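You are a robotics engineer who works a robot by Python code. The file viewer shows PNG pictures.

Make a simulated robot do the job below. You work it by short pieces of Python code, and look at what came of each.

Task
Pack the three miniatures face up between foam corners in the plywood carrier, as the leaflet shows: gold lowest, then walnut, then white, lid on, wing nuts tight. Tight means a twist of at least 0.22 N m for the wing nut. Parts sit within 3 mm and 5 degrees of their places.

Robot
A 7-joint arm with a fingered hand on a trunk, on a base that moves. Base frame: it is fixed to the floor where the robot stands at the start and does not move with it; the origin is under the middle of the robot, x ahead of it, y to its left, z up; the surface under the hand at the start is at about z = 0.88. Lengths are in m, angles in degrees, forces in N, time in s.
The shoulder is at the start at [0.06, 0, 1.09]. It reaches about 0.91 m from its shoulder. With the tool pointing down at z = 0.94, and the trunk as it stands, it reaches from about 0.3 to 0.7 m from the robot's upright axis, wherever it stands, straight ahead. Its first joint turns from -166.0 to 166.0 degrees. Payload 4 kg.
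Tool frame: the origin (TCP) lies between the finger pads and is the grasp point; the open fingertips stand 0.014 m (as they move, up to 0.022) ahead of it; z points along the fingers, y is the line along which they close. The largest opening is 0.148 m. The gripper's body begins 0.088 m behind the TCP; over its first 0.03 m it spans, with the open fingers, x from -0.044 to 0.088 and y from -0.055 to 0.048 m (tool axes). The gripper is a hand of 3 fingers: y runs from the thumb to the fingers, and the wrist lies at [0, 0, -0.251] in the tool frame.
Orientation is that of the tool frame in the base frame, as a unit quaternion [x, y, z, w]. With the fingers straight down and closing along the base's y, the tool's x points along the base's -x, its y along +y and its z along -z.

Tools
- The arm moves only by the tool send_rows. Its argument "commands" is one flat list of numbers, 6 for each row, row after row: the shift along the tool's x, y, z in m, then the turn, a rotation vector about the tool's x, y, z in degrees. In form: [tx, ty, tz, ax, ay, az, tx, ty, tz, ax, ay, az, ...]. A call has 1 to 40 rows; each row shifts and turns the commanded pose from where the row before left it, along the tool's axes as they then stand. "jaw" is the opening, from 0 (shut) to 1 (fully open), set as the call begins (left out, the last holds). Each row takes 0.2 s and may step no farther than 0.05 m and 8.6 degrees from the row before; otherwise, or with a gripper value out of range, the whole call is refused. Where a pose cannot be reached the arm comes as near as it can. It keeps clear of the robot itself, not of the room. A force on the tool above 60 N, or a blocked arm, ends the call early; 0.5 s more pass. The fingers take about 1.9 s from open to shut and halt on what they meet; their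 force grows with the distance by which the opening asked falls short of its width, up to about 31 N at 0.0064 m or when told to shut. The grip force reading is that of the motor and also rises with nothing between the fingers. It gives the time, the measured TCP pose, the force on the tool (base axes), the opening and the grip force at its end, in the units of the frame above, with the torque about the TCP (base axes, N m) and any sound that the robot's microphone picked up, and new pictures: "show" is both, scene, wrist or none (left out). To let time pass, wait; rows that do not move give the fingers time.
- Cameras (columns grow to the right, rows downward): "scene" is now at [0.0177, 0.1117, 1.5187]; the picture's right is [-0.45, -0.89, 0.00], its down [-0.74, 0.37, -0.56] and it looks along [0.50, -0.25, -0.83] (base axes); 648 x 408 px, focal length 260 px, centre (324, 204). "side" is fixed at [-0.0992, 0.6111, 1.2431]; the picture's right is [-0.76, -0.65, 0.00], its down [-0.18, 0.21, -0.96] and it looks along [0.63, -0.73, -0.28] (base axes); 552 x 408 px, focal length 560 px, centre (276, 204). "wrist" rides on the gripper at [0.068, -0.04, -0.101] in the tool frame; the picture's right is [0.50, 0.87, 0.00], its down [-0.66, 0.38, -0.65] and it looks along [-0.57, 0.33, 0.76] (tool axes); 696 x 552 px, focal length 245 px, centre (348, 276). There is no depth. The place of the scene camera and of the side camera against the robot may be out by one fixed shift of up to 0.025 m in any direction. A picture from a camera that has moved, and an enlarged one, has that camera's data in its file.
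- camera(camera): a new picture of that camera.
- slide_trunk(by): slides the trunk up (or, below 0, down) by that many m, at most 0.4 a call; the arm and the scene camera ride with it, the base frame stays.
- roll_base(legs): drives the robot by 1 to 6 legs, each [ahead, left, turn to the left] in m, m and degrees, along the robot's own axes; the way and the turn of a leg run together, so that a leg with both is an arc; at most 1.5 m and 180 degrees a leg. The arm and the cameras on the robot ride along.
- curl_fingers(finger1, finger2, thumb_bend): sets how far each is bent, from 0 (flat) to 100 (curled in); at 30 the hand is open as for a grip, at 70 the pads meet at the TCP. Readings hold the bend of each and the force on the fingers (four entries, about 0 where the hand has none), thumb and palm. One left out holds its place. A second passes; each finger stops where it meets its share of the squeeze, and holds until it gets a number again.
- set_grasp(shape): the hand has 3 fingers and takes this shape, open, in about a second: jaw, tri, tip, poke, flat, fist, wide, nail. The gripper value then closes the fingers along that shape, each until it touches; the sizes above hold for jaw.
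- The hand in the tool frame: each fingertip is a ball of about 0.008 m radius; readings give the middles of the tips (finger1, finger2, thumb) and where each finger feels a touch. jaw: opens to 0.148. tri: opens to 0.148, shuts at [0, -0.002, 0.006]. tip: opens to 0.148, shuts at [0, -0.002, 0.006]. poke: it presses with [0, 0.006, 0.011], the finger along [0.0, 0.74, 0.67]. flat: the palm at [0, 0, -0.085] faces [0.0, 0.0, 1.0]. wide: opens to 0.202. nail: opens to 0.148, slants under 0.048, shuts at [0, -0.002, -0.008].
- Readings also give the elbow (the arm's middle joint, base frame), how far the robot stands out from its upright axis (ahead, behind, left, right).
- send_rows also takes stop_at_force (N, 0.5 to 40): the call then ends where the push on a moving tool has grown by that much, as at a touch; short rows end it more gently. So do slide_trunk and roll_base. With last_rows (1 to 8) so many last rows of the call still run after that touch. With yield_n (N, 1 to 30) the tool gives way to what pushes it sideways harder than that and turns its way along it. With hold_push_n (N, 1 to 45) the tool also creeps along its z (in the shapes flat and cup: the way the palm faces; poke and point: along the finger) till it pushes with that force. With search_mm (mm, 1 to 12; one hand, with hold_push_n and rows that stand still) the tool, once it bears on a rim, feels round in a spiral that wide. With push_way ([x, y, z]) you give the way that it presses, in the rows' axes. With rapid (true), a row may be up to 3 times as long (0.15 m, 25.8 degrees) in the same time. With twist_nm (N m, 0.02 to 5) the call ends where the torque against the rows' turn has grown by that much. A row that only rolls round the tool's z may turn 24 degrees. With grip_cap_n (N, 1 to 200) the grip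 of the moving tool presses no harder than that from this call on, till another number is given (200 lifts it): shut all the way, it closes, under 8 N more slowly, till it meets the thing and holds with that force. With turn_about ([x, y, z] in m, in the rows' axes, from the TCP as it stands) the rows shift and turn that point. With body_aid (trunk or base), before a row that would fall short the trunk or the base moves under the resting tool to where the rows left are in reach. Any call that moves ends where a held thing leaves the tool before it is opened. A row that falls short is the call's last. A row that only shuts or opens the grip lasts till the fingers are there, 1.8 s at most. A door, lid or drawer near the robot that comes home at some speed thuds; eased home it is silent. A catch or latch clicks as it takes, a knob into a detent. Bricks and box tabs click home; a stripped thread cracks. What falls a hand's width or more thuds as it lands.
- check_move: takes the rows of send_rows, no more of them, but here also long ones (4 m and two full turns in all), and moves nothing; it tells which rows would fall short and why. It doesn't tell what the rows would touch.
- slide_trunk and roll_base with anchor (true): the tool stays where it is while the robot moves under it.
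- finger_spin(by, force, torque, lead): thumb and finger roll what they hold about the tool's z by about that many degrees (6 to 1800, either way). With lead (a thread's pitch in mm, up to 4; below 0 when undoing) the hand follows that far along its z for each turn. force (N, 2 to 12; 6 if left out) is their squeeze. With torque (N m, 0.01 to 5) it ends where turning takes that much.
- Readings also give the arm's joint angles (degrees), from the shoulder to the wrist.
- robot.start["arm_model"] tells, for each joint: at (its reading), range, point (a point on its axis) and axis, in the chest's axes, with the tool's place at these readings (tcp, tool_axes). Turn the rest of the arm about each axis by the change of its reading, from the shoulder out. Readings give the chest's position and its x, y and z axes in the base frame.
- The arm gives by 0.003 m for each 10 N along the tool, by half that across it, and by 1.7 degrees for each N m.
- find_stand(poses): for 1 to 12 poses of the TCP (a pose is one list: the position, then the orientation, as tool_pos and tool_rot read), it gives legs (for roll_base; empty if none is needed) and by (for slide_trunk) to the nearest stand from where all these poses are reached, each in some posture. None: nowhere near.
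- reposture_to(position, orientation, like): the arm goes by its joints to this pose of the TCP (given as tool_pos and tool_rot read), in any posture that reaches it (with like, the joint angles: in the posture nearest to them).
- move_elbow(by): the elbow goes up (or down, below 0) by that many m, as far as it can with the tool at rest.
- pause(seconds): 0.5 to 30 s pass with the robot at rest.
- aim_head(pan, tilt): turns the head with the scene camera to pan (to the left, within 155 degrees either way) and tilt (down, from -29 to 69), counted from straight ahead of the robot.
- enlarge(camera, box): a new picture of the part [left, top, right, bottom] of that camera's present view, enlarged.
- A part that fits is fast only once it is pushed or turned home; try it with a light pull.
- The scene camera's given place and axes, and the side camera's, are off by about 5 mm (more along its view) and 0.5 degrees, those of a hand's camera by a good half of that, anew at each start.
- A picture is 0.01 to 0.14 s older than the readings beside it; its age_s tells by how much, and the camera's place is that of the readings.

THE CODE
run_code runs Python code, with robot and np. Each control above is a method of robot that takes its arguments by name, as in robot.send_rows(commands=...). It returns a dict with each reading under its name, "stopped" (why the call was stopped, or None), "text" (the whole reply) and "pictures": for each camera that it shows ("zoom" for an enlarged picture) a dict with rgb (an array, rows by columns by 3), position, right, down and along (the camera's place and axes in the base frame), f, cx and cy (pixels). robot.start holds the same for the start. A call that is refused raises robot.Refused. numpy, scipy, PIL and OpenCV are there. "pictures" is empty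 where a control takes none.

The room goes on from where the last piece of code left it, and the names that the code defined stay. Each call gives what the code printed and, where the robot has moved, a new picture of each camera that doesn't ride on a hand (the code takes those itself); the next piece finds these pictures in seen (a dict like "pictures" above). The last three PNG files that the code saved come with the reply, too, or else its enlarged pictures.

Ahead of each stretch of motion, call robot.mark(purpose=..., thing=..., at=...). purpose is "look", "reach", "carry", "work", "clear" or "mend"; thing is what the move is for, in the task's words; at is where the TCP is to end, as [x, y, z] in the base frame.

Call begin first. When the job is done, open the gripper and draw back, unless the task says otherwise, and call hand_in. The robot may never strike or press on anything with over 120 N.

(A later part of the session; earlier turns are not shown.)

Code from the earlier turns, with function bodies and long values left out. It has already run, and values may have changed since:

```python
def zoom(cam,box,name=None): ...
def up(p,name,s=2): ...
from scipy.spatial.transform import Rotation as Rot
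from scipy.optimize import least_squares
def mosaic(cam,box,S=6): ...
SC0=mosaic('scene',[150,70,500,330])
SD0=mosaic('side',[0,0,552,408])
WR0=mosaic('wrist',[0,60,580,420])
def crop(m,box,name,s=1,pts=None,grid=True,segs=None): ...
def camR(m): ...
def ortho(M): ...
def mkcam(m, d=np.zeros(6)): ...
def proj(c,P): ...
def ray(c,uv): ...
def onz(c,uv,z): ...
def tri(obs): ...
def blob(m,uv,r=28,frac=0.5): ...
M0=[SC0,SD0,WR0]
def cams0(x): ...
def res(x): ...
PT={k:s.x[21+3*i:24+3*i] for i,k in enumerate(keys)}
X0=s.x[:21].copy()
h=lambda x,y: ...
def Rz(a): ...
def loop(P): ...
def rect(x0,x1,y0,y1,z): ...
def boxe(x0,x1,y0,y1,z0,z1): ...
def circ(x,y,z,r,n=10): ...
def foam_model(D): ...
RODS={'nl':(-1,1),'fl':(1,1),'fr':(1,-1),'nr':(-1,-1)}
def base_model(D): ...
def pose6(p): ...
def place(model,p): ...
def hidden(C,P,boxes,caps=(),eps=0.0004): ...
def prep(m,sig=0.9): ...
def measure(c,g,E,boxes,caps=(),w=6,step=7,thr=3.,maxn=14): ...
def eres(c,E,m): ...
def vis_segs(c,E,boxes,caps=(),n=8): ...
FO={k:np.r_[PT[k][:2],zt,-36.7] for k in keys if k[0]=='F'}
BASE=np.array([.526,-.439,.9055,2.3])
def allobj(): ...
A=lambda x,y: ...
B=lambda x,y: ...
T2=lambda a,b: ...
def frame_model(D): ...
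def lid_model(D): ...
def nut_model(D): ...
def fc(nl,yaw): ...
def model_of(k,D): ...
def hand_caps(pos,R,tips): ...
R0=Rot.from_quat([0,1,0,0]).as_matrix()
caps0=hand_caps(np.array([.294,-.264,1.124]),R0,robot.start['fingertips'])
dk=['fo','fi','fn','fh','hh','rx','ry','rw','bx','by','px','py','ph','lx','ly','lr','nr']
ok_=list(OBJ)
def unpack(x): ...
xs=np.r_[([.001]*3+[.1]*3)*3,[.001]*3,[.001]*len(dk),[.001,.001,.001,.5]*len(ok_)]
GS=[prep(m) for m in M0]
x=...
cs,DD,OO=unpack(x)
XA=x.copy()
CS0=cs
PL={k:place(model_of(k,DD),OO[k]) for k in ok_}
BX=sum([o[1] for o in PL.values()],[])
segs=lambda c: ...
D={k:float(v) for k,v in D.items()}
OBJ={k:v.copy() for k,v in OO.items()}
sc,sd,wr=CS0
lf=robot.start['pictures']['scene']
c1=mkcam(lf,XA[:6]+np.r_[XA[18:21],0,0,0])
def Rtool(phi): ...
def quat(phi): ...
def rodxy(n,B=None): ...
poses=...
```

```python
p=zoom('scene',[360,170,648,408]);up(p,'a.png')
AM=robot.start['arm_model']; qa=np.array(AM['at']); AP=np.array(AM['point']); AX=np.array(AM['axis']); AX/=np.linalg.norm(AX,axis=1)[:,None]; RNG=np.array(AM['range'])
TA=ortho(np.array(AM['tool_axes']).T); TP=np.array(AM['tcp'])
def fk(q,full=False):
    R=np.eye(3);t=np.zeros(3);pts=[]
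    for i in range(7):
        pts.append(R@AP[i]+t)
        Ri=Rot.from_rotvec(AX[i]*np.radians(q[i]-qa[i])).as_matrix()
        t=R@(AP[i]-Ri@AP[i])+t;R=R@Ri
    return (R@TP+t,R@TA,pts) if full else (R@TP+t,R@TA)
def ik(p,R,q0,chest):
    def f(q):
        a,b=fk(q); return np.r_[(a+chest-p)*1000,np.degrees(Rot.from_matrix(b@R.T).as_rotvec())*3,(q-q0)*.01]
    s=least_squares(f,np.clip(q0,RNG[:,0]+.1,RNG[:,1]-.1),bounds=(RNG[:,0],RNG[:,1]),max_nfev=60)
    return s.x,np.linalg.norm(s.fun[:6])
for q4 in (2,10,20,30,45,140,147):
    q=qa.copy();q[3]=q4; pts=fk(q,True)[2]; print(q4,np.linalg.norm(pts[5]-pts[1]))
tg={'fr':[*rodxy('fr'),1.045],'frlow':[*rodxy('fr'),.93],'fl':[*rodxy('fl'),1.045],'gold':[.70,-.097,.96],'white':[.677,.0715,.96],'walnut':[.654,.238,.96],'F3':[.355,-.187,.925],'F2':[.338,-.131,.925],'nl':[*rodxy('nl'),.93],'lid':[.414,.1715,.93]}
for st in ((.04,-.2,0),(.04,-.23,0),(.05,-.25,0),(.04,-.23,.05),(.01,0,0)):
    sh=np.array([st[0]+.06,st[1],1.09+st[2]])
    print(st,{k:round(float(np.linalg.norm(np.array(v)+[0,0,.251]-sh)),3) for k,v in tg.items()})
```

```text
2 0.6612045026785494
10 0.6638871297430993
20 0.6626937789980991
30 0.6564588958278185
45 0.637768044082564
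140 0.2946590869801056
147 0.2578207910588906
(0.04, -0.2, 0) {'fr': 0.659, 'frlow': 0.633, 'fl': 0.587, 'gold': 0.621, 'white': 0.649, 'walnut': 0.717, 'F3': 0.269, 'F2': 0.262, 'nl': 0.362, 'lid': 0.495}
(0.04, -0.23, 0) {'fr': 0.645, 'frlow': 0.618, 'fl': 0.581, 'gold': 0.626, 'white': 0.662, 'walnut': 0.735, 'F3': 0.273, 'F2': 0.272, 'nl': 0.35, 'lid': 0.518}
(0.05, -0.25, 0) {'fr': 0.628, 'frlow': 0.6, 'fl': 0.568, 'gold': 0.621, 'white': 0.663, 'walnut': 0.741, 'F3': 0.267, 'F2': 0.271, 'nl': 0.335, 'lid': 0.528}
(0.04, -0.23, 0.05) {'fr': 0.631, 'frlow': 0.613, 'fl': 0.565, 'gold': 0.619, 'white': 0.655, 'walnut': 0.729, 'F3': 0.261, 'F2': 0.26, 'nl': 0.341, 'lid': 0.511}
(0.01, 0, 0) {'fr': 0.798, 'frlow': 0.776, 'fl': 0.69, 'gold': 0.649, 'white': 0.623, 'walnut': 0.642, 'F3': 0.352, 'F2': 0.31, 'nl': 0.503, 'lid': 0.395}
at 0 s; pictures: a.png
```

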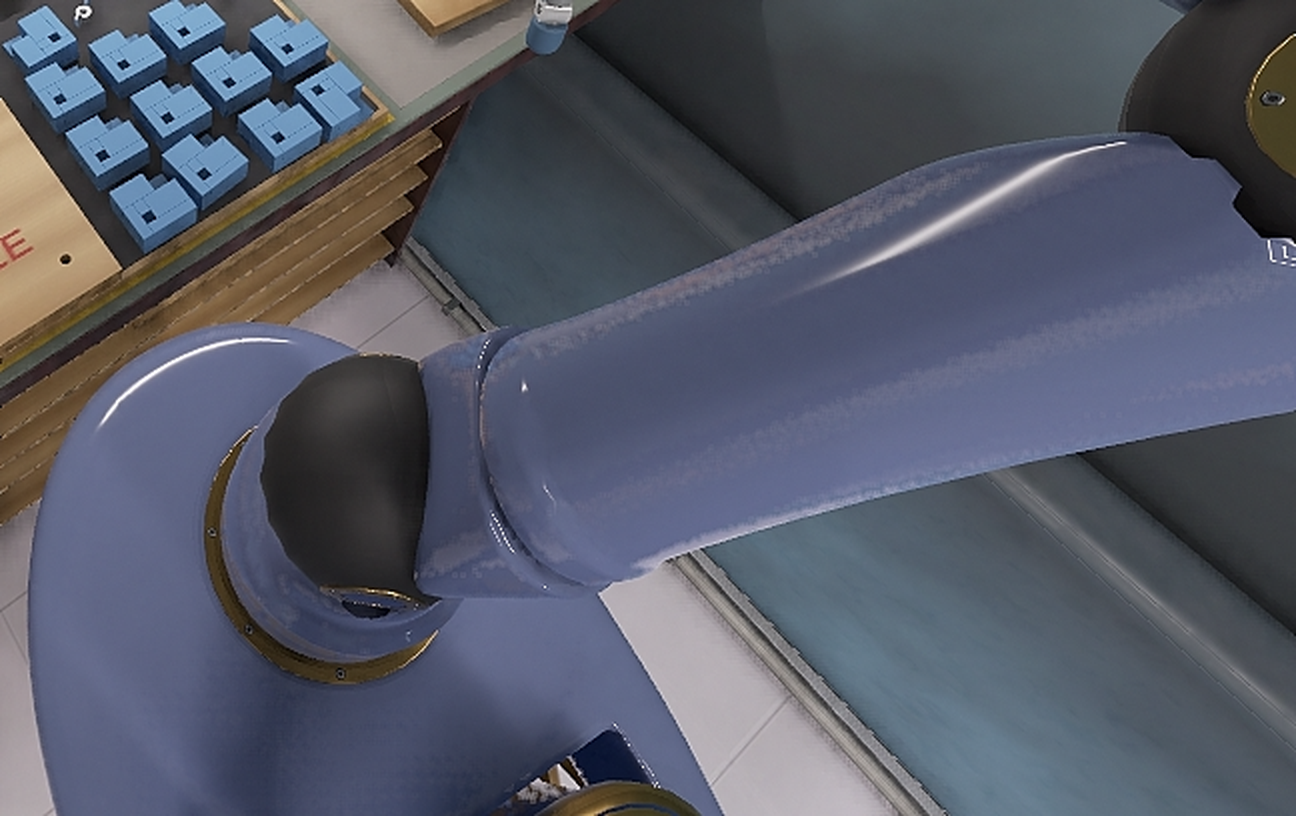

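```python
print([onz(wr,h(*q),.88)[:2] for q in((1541,250),(1575,120),(1620,0))])
CP=np.array([.294,-.264,1.123]); CR=R0.copy()
def rows_between(poses,p0,R0_):
    rows=[]
    for p,R in poses:
        rows+=list(R0_.T@(np.array(p)-p0))+list(np.degrees(Rot.from_matrix(R0_.T@R).as_rotvec())); p0,R0_=np.array(p),R
    return [float(v) for v in rows]
def chk(poses,off=(0,0,0)):
    return robot.check_move(commands=rows_between([(np.array(p)-off,Rtool(f)) for p,f in poses],CP,CR))['text']
for st in ((.04,-.235,0),(.04,-.235,.03)):
  for k in ('fr','gold','white','F3','F2'):
    print(st,k,chk([(np.array(tg[k])*[1,1,0]+[0,0,1.04],0),(tg[k],0)],np.array(st)).replace('\n',' | '))
```

```text
[array([ 0.1858, -0.0864]), array([ 0.1506, -0.1147]), array([ 0.1211, -0.1323])]
(0.04, -0.235, 0) fr every row is in reach | fingertips at the last pose, as now bent (base frame): [[0.527, -0.247, 1.038], [0.669, -0.247, 1.038], [0.598, -0.37, 1.038]]
(0.04, -0.235, 0) gold every row is in reach | fingertips at the last pose, as now bent (base frame): [[0.59, 0.179, 0.953], [0.732, 0.179, 0.953], [0.661, 0.056, 0.953]]
(0.04, -0.235, 0) white would fall short: row 1, 2 (row 1: the arm is stretched; short by 0.026 m and 0.0 degrees; another posture of the arm reaches the last pose; with body_aid the robot looks for a place from which the rows are in reach) | fingertips at the last pose, as now bent (base frame): [[0.567, 0.347, 0.953], [0.709, 0.347, 0.953], [0.638, 0.224, 0.953]]
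(0.04, -0.235, 0) F3 every row is in reach | fingertips at the last pose, as now bent (base frame): [[0.245, 0.089, 0.918], [0.387, 0.089, 0.918], [0.316, -0.034, 0.918]]
(0.04, -0.235, 0) F2 every row is in reach | fingertips at the last pose, as now bent (base frame): [[0.228, 0.145, 0.918], [0.37, 0.145, 0.918], [0.299, 0.022, 0.918]]
(0.04, -0.235, 0.03) fr every row is in reach | fingertips at the last pose, as now bent (base frame): [[0.527, -0.247, 1.008], [0.669, -0.247, 1.008], [0.598, -0.37, 1.008]]
(0.04, -0.235, 0.03) gold every row is in reach | fingertips at the last pose, as now bent (base frame): [[0.59, 0.179, 0.923], [0.732, 0.179, 0.923], [0.661, 0.056, 0.923]]
(0.04, -0.235, 0.03) white would fall short: row 1, 2 (row 1: the arm is stretched; short by 0.017 m and 0.0 degrees; another posture of the arm reaches the last pose; with body_aid the robot looks for a place from which the rows are in reach) | fingertips at the last pose, as now bent (base frame): [[0.567, 0.347, 0.923], [0.709, 0.347, 0.923], [0.638, 0.224, 0.923]]
(0.04, -0.235, 0.03) F3 every row is in reach | fingertips at the last pose, as now bent (base frame): [[0.245, 0.089, 0.888], [0.387, 0.089, 0.888], [0.316, -0.034, 0.888]]
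(0.04, -0.235, 0.03) F2 every row is in reach | fingertips at the last pose, as now bent (base frame): [[0.228, 0.145, 0.888], [0.37, 0.145, 0.888], [0.299, 0.022, 0.888]]
at 0 s; pictures: scene, side
```

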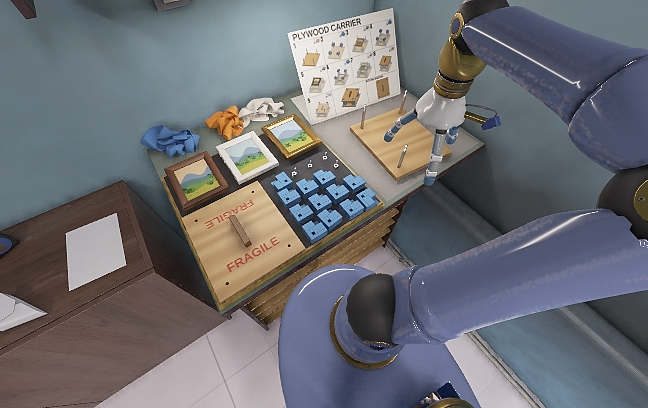

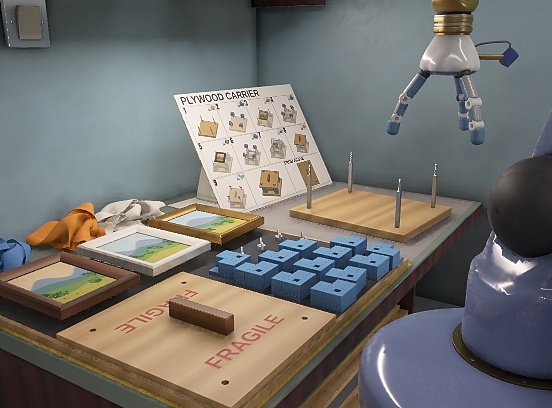

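```python
tips=[np.array([.294,-.264,1.123])+R0@np.array(t) for t in robot.start['fingertips']]
def sph(c,P,r):
    uv=proj(c,P); rr=c['f']*r/((P-c['C'])@c['R'][2]); a=np.linspace(0,2*np.pi,25); Q=uv+rr*np.c_[np.cos(a),np.sin(a)]
    return list(zip(Q[:-1],Q[1:]))
crop(SD0,[2280,360,3160,900],'a.png',1.7,segs=sum([sph(sd,t,.008) for t in tips],[]),pts=[proj(sd,t) for t in tips]+[proj(sd,wr['C'])])
crop(SC0,[1360,180,2140,720],'b.png',1.8,segs=sum([sph(sc,t,.008) for t in tips],[]),pts=[proj(sc,t) for t in tips]+[proj(sc,wr['C'])])
crop(WR0,[400,400,3480,2200],'c.png',.5,segs=sum([sph(wr,t,.008) for t in tips],[]),pts=[proj(wr,t) for t in tips])
```

```text
at 0 s; pictures: a.png, b.png, c.png
```

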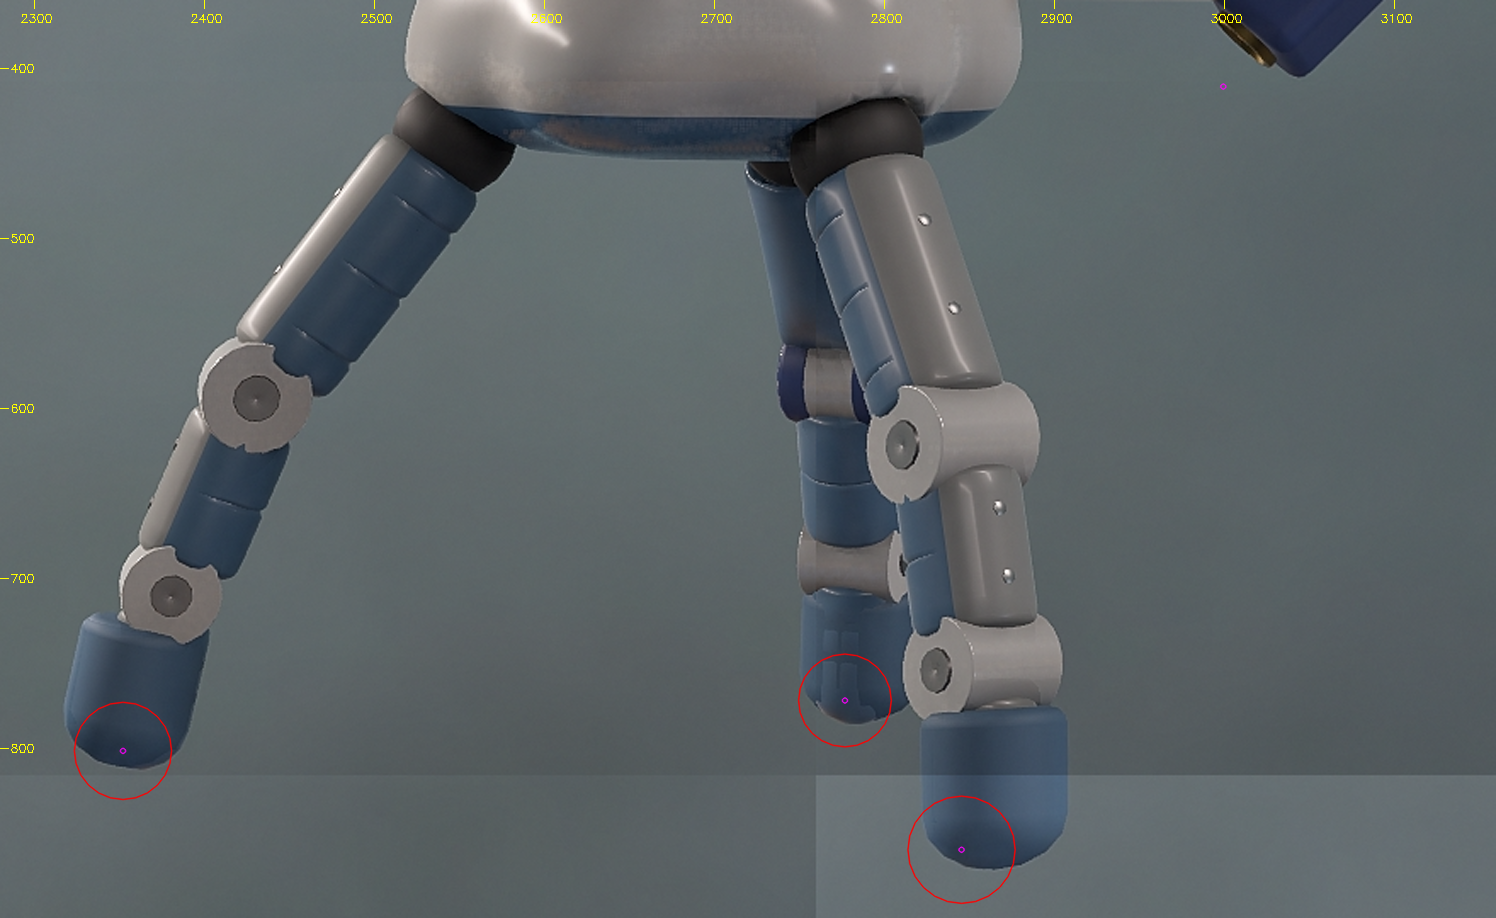

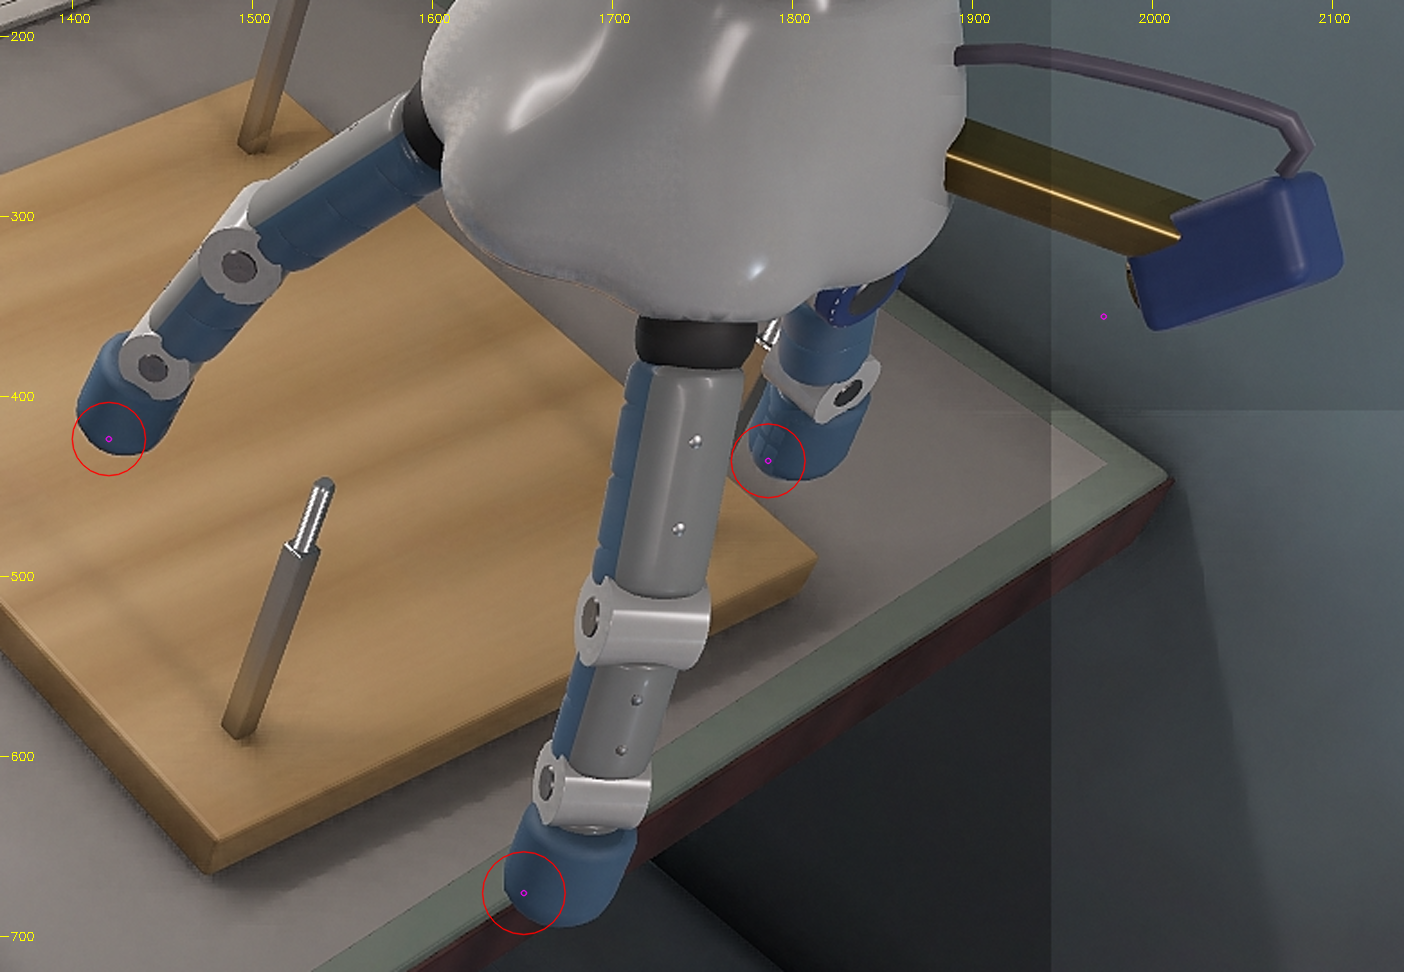

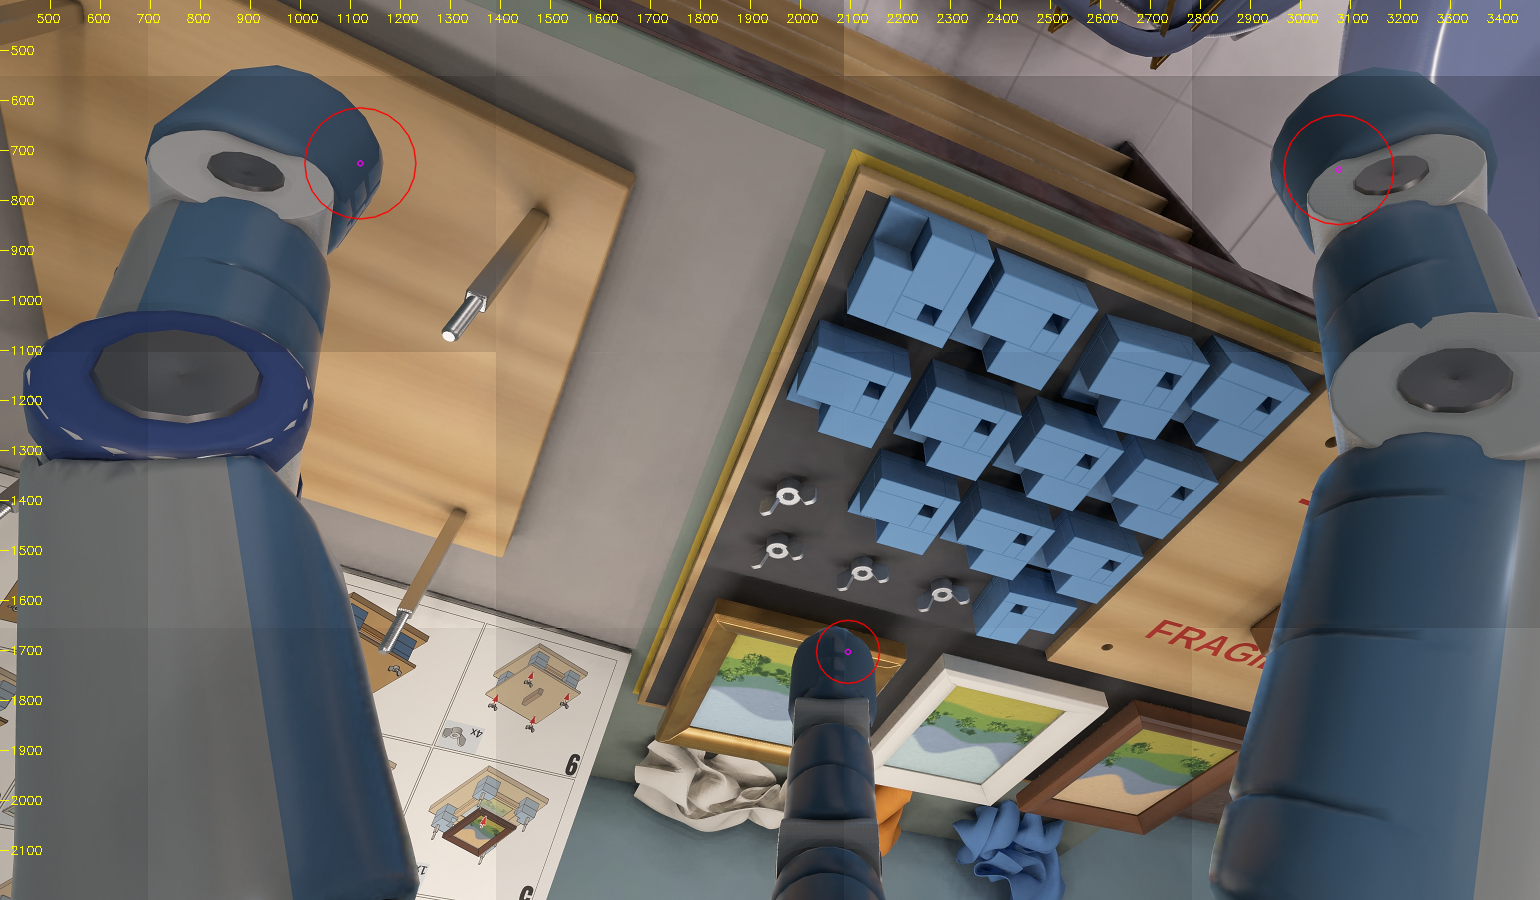

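```python
for z in (-.085,-.088,-.136): print(z,proj(sd,np.array([.294,-.264,1.123-z])))
A=lambda x,y:np.array([1360+x/1.8,180+y/1.8]); B=lambda x,y:np.array([2280+x/1.7,360+y/1.7]); Cw=lambda x,y:np.array([400+x*2.,400+y*2.])
tl=lambda P:R0.T@(P-np.array([.294,-.264,1.123]))
f2a=tl(tri([(sc,A(239,266)),(sd,B(256,398))])); f2b=tl(tri([(sc,A(153,368)),(sd,B(171,596))]))
f1a=tl(tri([(sc,A(590,617)),(sd,B(902,445))])); f1b=tl(tri([(sc,A(546,783)),(sd,B(936,669))]))
thb=tl(tri([(sc,A(848,392)),(wr,Cw(246,171))]))
print(f2a,f2b,f1a,f1b,thb)
print('tips end',tl(tri([(sc,A(118,432)),(sd,B(128,765))])),tl(tri([(sc,A(562,900)),(sd,B(995,866))])),tl(tri([(sc,A(802,458)),(sd,B(855,722))])))
for k in ('scene','side'): print(robot.start['pictures'][k]['position'])
for i in range(3):
    r=robot.camera(camera='wrist'); print(r['pictures']['wrist']['position'],r.get('tool_pos'),r.get('tool_rot'),r['time_s'] if 'time_s' in r else None)
print(r['text'])
```

```text
-0.085 [2682.497   472.0621]
-0.088 [2683.4447  460.6034]
-0.136 [2698.852   274.3013]
[-0.0529  0.0363 -0.052 ] [-0.0632  0.0414 -0.02  ] [ 0.0536  0.0365 -0.052 ] [ 0.0641  0.0418 -0.0203] [ 0.0086 -0.0831 -0.0201]
tips end [-0.0734  0.0353  0.0092] [0.0729 0.033  0.0096] [-0.002  -0.0954  0.0109]
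[0.0177 0.1117 1.5187]
[-0.0992  0.6111  1.2431]
[ 0.2259 -0.3042  1.2251] None None None
[ 0.2259 -0.3042  1.2251] None None None
[ 0.2259 -0.3042  1.2251] None None None
taken
at 0 s; pictures: none, as the robot has not moved
```

```python
from scipy.interpolate import CubicSpline, PchipInterpolator
LOG=[]; ST=dict(p=np.array([.294,-.264,1.1225]),R=R0.copy(),phi=0.,last=robot.start)
def Rq(q): return Rot.from_quat(q).as_matrix()
def phi_of(R,ref=0):
    M=R@R0.T; a=np.degrees(np.arctan2(M[1,0]-M[0,1],M[0,0]+M[1,1])); return a+360*np.round((ref-a)/360)
def tilt_of(R): return np.degrees(np.cross([0,0,-1],R[:,2])[:2])
def path(wps,v=.036,w=7.8,ease=True,nmin=2,round_=.03):
    # wps: [(x,y,z,phi)...] after the present pose; polyline with rounded corners, eased in time
    P=np.array([np.r_[ST['p'],ST['phi']]]+[np.array(q,float) for q in wps])
    cost=lambda d:np.maximum(np.linalg.norm(d[...,:3],axis=-1)/v,np.abs(d[...,3])/w)
    pts=[P[0]]
    for i in range(1,len(P)-1):
        a,b,c=P[i-1],P[i],P[i+1]; la=np.linalg.norm((b-a)[:3])+1e-9; lc=np.linalg.norm((c-b)[:3])+1e-9
        A_=b+(a-b)*min(.5,round_/la); C_=b+(c-b)*min(.5,round_/lc)
        for t in np.linspace(0,1,12): pts.append((1-t)**2*A_+2*t*(1-t)*b+t*t*C_)
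    pts=np.array(pts+[P[-1]]); s=np.r_[0,np.cumsum(cost(np.diff(pts,axis=0))+1e-9)]; L=s[-1]
    n=max(nmin,int(np.ceil(L+(2 if ease else 0))))
    wt=np.ones(n)
    if ease and n>=4: wt[0]=wt[-1]=.3; wt[1]=wt[-2]=.7
    u=np.cumsum(wt)/wt.sum()*L
    return np.stack([np.interp(u,s,pts[:,k]) for k in range(4)],1)
TILT=np.zeros(2)
def Rcmd(phi): return Rot.from_rotvec(np.radians(np.r_[TILT,0])).as_matrix()@Rtool(phi)
def report(r,tag=''):
    ST['last']=r; LOG.append((tag,ST['p'].copy(),ST['phi'],{k:v for k,v in r.items() if k!='pictures'}))
    R=Rq(r['tool_rot'])
    print(tag,'t',r['time_s'],'pos',r['tool_pos'],'d(mm)',np.round((np.array(r['tool_pos'])-ST['p'])*1e3,1),'phi %.2f/%.2f'%(phi_of(R,ST['phi']),ST['phi']),'tilt',np.round(tilt_of(R),2),'F',r['ft_force'],'T',r['wrist_torque'],'gap',r['finger_gap'],'gf',r['gripper_force'],'ff',r['finger forces'],'STOP' if r['stopped'] else '',r['stopped'] or '')
    if 'sound' in r['text']: print([l for l in r['text'].split('\n') if 'sound' in l])
def sync(r=None):
    r=r or ST['last']; ST['p']=np.array(r['tool_pos'])
def go(Q,tag='',still=0,**kw):
    Q=list(Q)+[Q[-1]]*still; r=None
    while Q:
        n=len(Q) if len(Q)<=40 else (len(Q)+1)//2
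        part,Q=Q[:n],Q[n:]
        poses=[(q[:3],Rcmd(q[3])) for q in part]
        r=robot.send_rows(commands=rows_between(poses,ST['p'],ST['R']),**kw)
        ST['p']=np.array(part[-1][:3]);ST['R']=poses[-1][1];ST['phi']=float(part[-1][3])
        report(r,tag)
        if r['stopped']: break
    return r
def check(Q):
    out=robot.check_move(commands=rows_between([(q[:3],Rcmd(q[3])) for q in Q[::max(1,int(np.ceil(len(Q)/39)))].tolist()+[Q[-1]]],ST['p'],ST['R']))['text'].split('\n')[0]
    return out
def mark(purpose,thing,at): robot.mark(purpose=purpose,thing=thing,at=[float(round(v,4)) for v in at[:3]])
GC=.0053*np.sqrt(2)
def foam_grasp(k):
    o=OBJ[k]; a=np.radians(o[3]); return o[:2]+GC*np.array([np.cos(a),np.sin(a)])
g=foam_grasp('F0')+[0,.004]; tgt=[*g,.975,OBJ['F0'][3]-30]
Q=path([[g[0],g[1]-.03,1.02,tgt[3]],tgt]); print(len(Q),check(Q))
mark('reach','foam corner',[*g,.925])
r=go(Q,'hover',jaw=60/148); print(r['text'])
WR1=mosaic('wrist',[0,0,696,414],S=4); 
crop(WR1,[0,0,2784,1656],'a.png',.6)
```

```text
12 every row is in reach
hover t 2.9 pos [0.322, -0.0017, 0.9741] d(mm) [ 0.6 -0.3 -0.9] phi -67.16/-67.06 tilt [0.13 0.19] F [0.9, 0.5, 0.6] T [0.01, 0.01, 0.03] gap 0.0596 gf 0.0 ff [0.1, 0.0, 0.1, 0.1, 0.0, 0.0]  
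time_s: 2.9
tool_pos: [0.322, -0.0017, 0.9741]
tool_rot: [0.553, 0.833, 0.0, -0.002]
ft_force: [0.9, 0.5, 0.6]
wrist_torque: [0.01, 0.01, 0.03]
finger_gap: 0.0596
gripper_force: 0.0
shape: jaw
bend: [54.0, 54.0, 54.0]
finger forces: [0.1, 0.0, 0.1, 0.1, 0.0, 0.0]
fingertips: [[0.0331, 0.0192, 0.0059], [-0.0325, 0.0191, 0.006], [-0.0001, -0.0378, 0.0055]]
joint angles: [-38.4, -6.0, -37.1, 139.8, -4.9, 45.2, -18.0]
elbow: [0.0694, -0.0214, 1.4285]
joints allow a turn about the tool's z of: [190.0, -220.0]
trunk travel left (down, up): [-0.525, 0.065]
robot x, y, heading: [0.0011, 0.0025, -0.1]
stands out: [0.387, 0.285, 0.307, 0.261]
chest position: [-0.0012, 0.0006, 1.0894]
chest axes: [[1.0, 0.0, 0.0], [0.0, 1.0, 0.0], [0.0, 0.0, 1.0]]
head pan, tilt: [-26.7, 55.9]
at 3 s; pictures: scene, side, a.png
```

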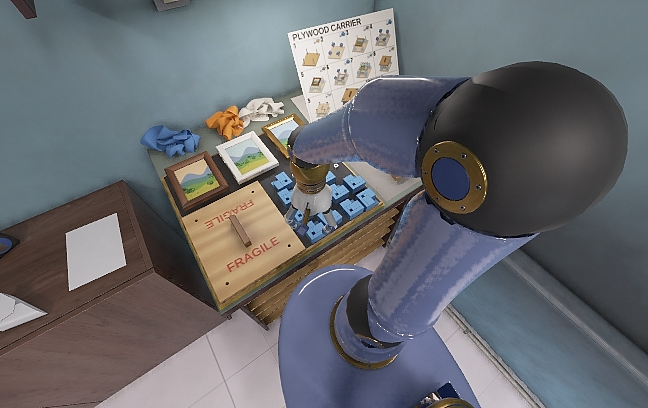

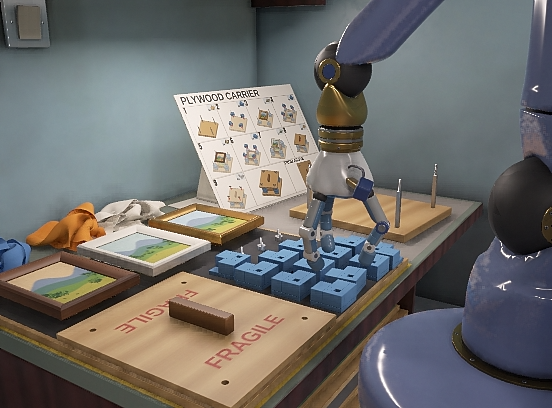

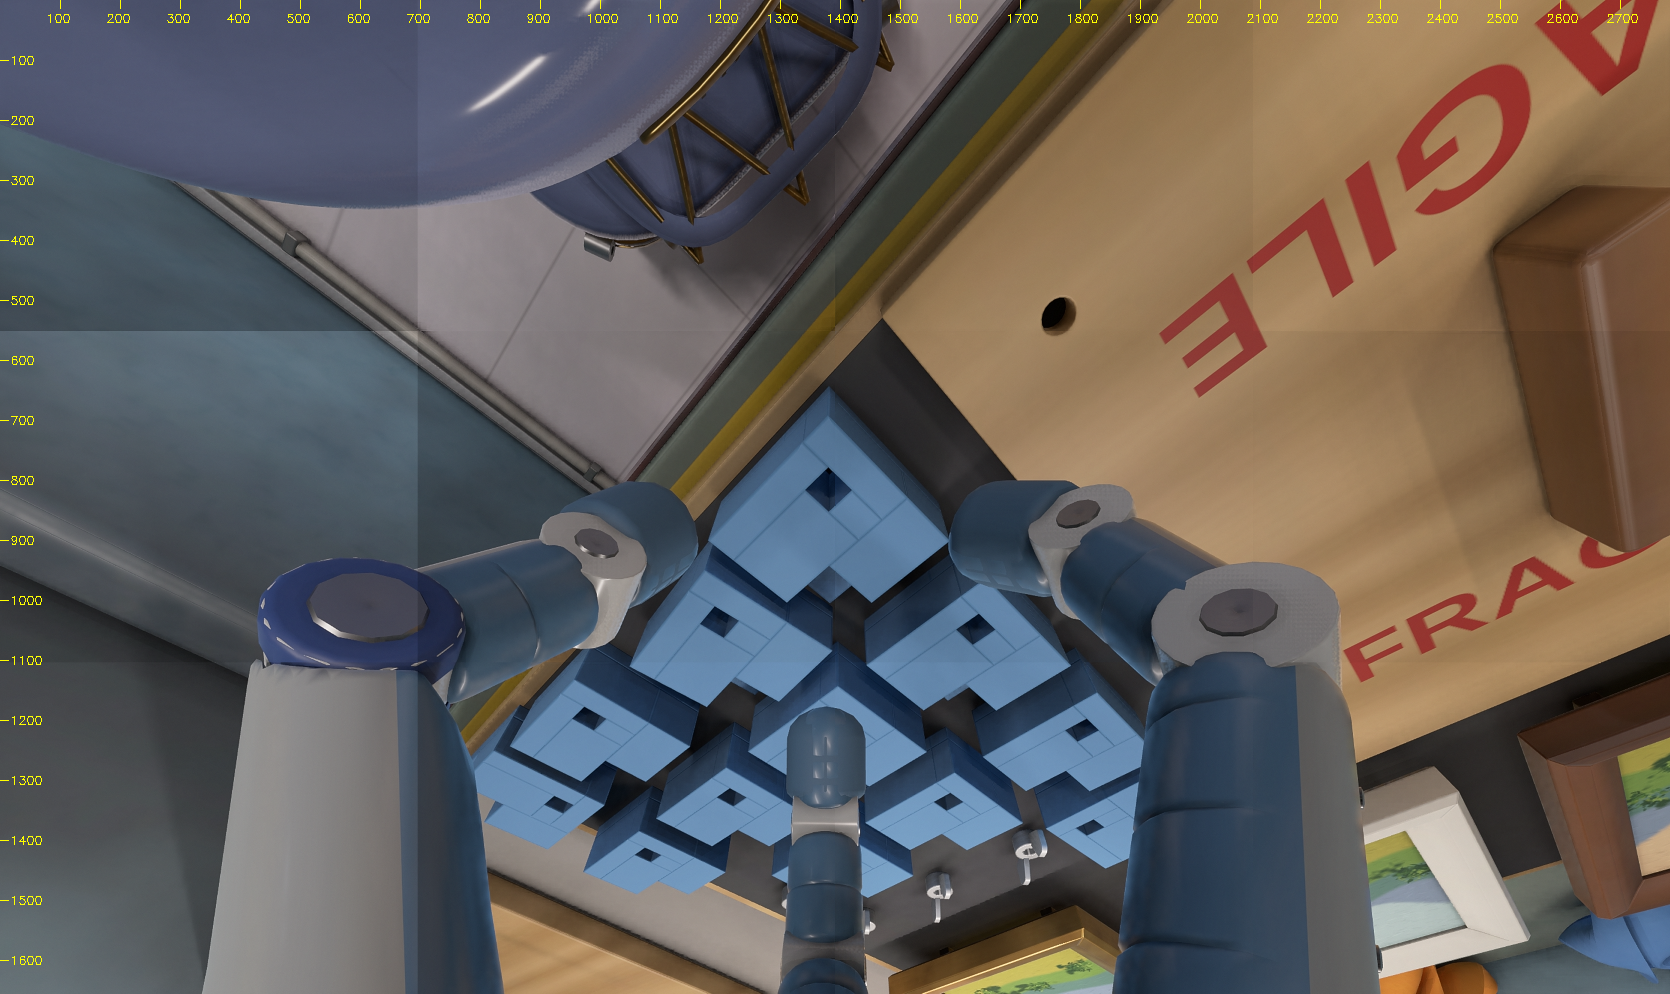

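```python
def hand_caps(pos,R,tips):
    caps=[((0,0,-.125),.04),((0,0,-.16),.04),((0,0,-.21),.035),((0,0,-.26),.05)]
    for t in tips:
        t=np.array(t); u=t[:2]/np.linalg.norm(t[:2]); rho=np.linalg.norm(t[:2])
        b=np.array([.038,-.090]); j3=np.array([rho+.002,t[2]-.021]); L1,L2=.052,.035
        d=j3-b; L=min(np.linalg.norm(d),L1+L2-1e-4); a=(L1*L1-L2*L2+L*L)/(2*L); e=d/np.linalg.norm(d)
        j2=b+e*a+np.array([e[1],-e[0]])*np.sqrt(max(L1*L1-a*a,0))
        for A_,B_ in((b,j2),(j2,j3),(j3,np.array([rho+.002,t[2]-.003]))):
            for s in np.linspace(0,1,6): q=A_*(1-s)+B_*s; caps.append((np.r_[u*q[0],q[1]],.0125))
        for a_ in np.linspace(0,1,3): caps.append((np.r_[u*.03*a_,-.105],.02))
    return [(pos+R@np.array(c),r) for c,r in caps]
def camp(c,d):
    c=dict(c); c['C']=c['C']+d[:3]; c['R']=Rot.from_rotvec(np.radians(d[3:6])).as_matrix()@c['R']; return c
def rob(r,s=.7): r=r/s; return np.sign(r)*np.sqrt(np.log1p(r*r))*.6
def scene_pl(keys=None): return {k:place(model_of(k,D),OBJ[k]) for k in (keys or OBJ)}
def locate(m,c,caps,PL,ws=(14,7,4,3),extra=[],prior=(.01,2.)):
    g=prep(m); BX=sum([o[1] for o in PL.values()],[])+extra; c0=c; d=np.zeros(6)
    for w in ws:
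        c=camp(c0,d); MS=[(o[0],measure(c,g,o[0],BX,caps,w=w)) for o in PL.values()]; MS=[a for a in MS if a[1] is not None]
        f=lambda d:np.r_[rob(np.concatenate([eres(camp(c0,d),E,mm) for E,mm in MS]),max(.7,w/5)),d[:3]/prior[0],d[3:]/prior[1]]
        s=least_squares(f,d,x_scale=[.001]*3+[.1]*3); d=s.x
    c=camp(c0,d); r=np.concatenate([eres(c,E,mm) for E,mm in MS])
    sd_=np.sqrt(np.diag(np.linalg.inv(s.jac.T@s.jac)))
    print(' locate n',len(r),'inl %.2f'%np.mean(abs(r)<1),'med %.2f'%np.median(abs(r)),'d',np.round(d[:3]*1e3,2),np.round(d[3:],2),'sd',np.round(sd_[:3]*1e3,2),np.round(sd_[3:],3))
    return c
HE_C=np.array([.068,-.04,-.101]); HE_R=ortho(camR(WR0))@R0   # rows: camera axes in tool frame
print(HE_R)
for m,r_ in ((WR0,robot.start),(WR1,ST['last'])):
    Rt=HE_R.T@ortho(camR(m)); Rt=Rt.T
    print('cam in tool',Rt.T@(m['position']-np.array(r_['tool_pos'])),phi_of(Rt),tilt_of(Rt))
c=mkcam(WR1,np.r_[0,-.003,.003,XA[15:18]])
caps1=hand_caps(c['C']-Rtool(ST['phi'])@HE_C,Rtool(ST['phi']),ST['last']['fingertips'])
PL=scene_pl([k for k in OBJ if k[0] in 'Fl'])
c1=locate(WR1,c,caps1,PL,ws=(25,14,7,4,3))
BX=sum([o[1] for o in PL.values()],[])
crop(WR1,[600,400,2300,1656],'a.png',.9,segs=sum([vis_segs(c1,o[0],BX,caps1) for o in PL.values()],[]))
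print(c1['C']-WR1['position'],np.degrees(Rot.from_matrix(c1['R']@ortho(camR(WR1)).T).as_rotvec()))
```

```text
[[ 0.5001  0.8659  0.0001]
 [-0.6548  0.3783 -0.6544]
 [-0.5667  0.3272  0.7562]]
cam in tool [ 0.0682 -0.0396 -0.1031] 0.0 [0. 0.]
cam in tool [ 0.0682 -0.0388 -0.1024] -67.13793568432317 [0.2081 0.1826]
 locate n 1140 inl 0.96 med 0.23 d [ 1.46 -0.71 -2.65] [ 0.02 -0.11  0.07] sd [0.05 0.06 0.08] [0.02  0.015 0.009]
[ 0.0015 -0.0037  0.0004] [-0.1653 -0.0595  0.2642]
at 3 s; pictures: a.png
```

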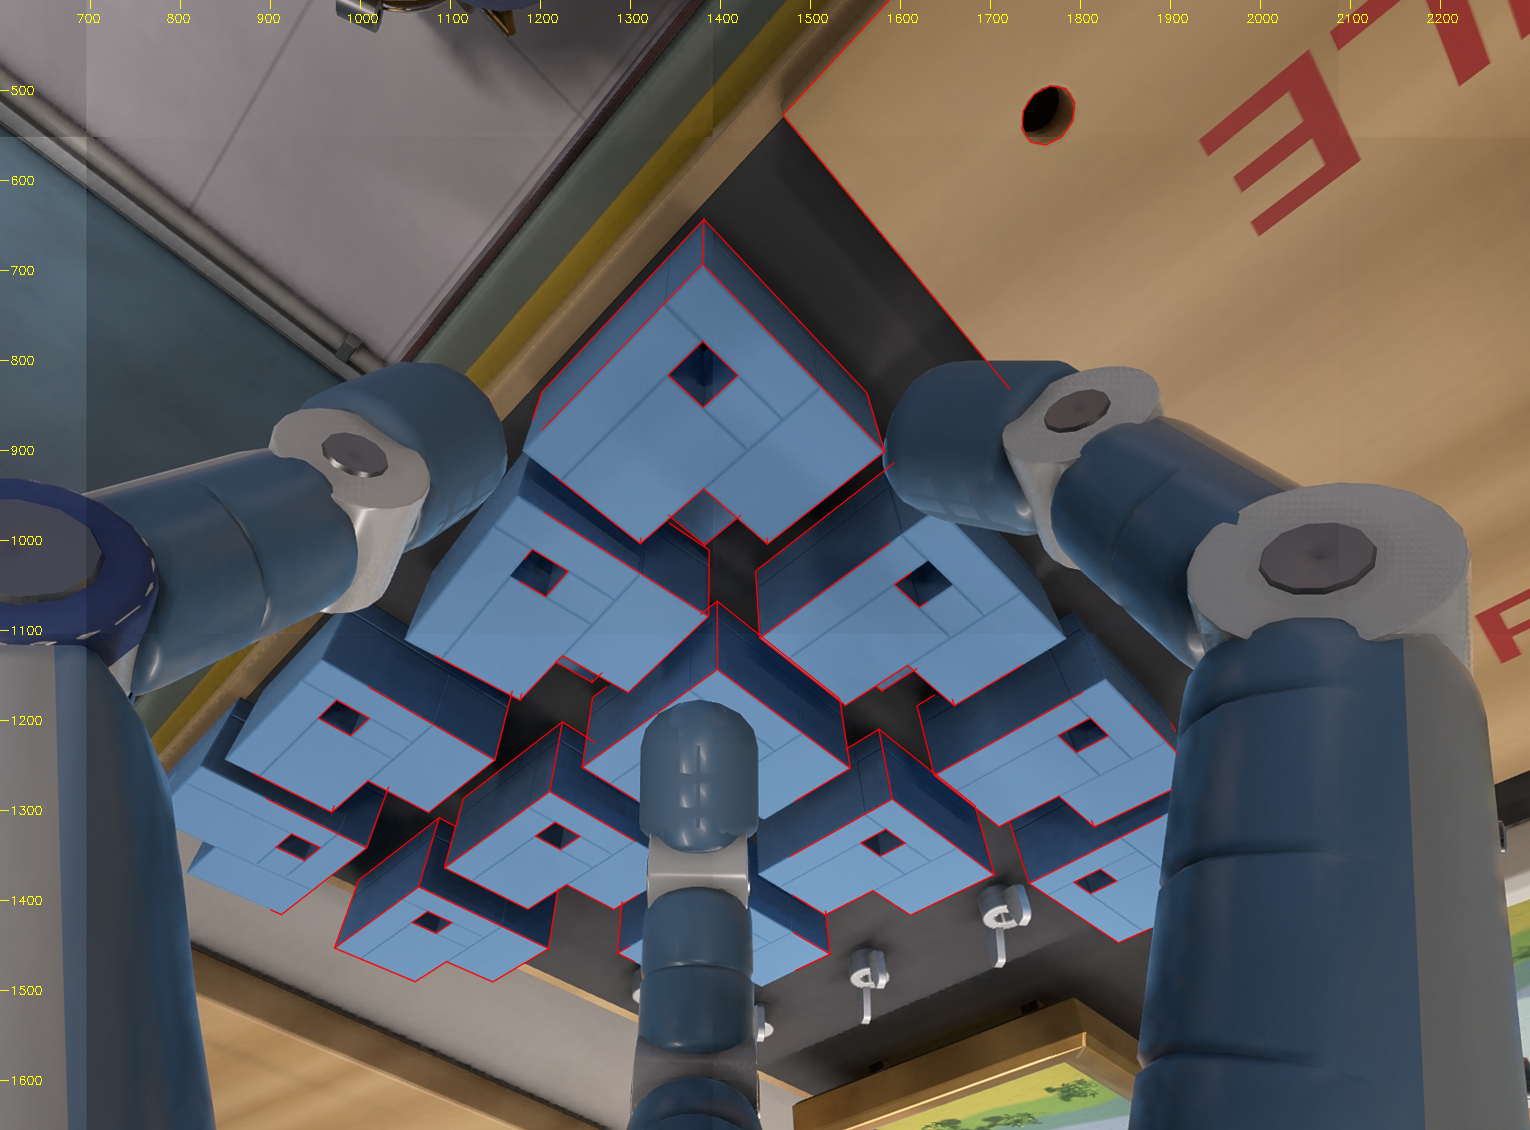

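```python
SD1=mosaic('side',[300,170,392,290]); SC1=mosaic('scene',[260,160,368,250])
def refix(m,m0,c0):
    c=dict(c0); c.update(f=m['f'],cx=m['cx'],cy=m['cy'],rgb=m['rgb']); return c
sd1=refix(SD1,SD0,sd); sc1=refix(SC1,SC0,sc)
print(SC1['position'],SC1['along'])
crop(SD1,[0,100,552,700],'a.png',2.2); crop(SC1,[100,50,560,480],'b.png',2.8)
```

```text
[0.0177 0.1117 1.5188] [ 0.5004 -0.2521 -0.8283]
at 3 s; pictures: a.png, b.png
```

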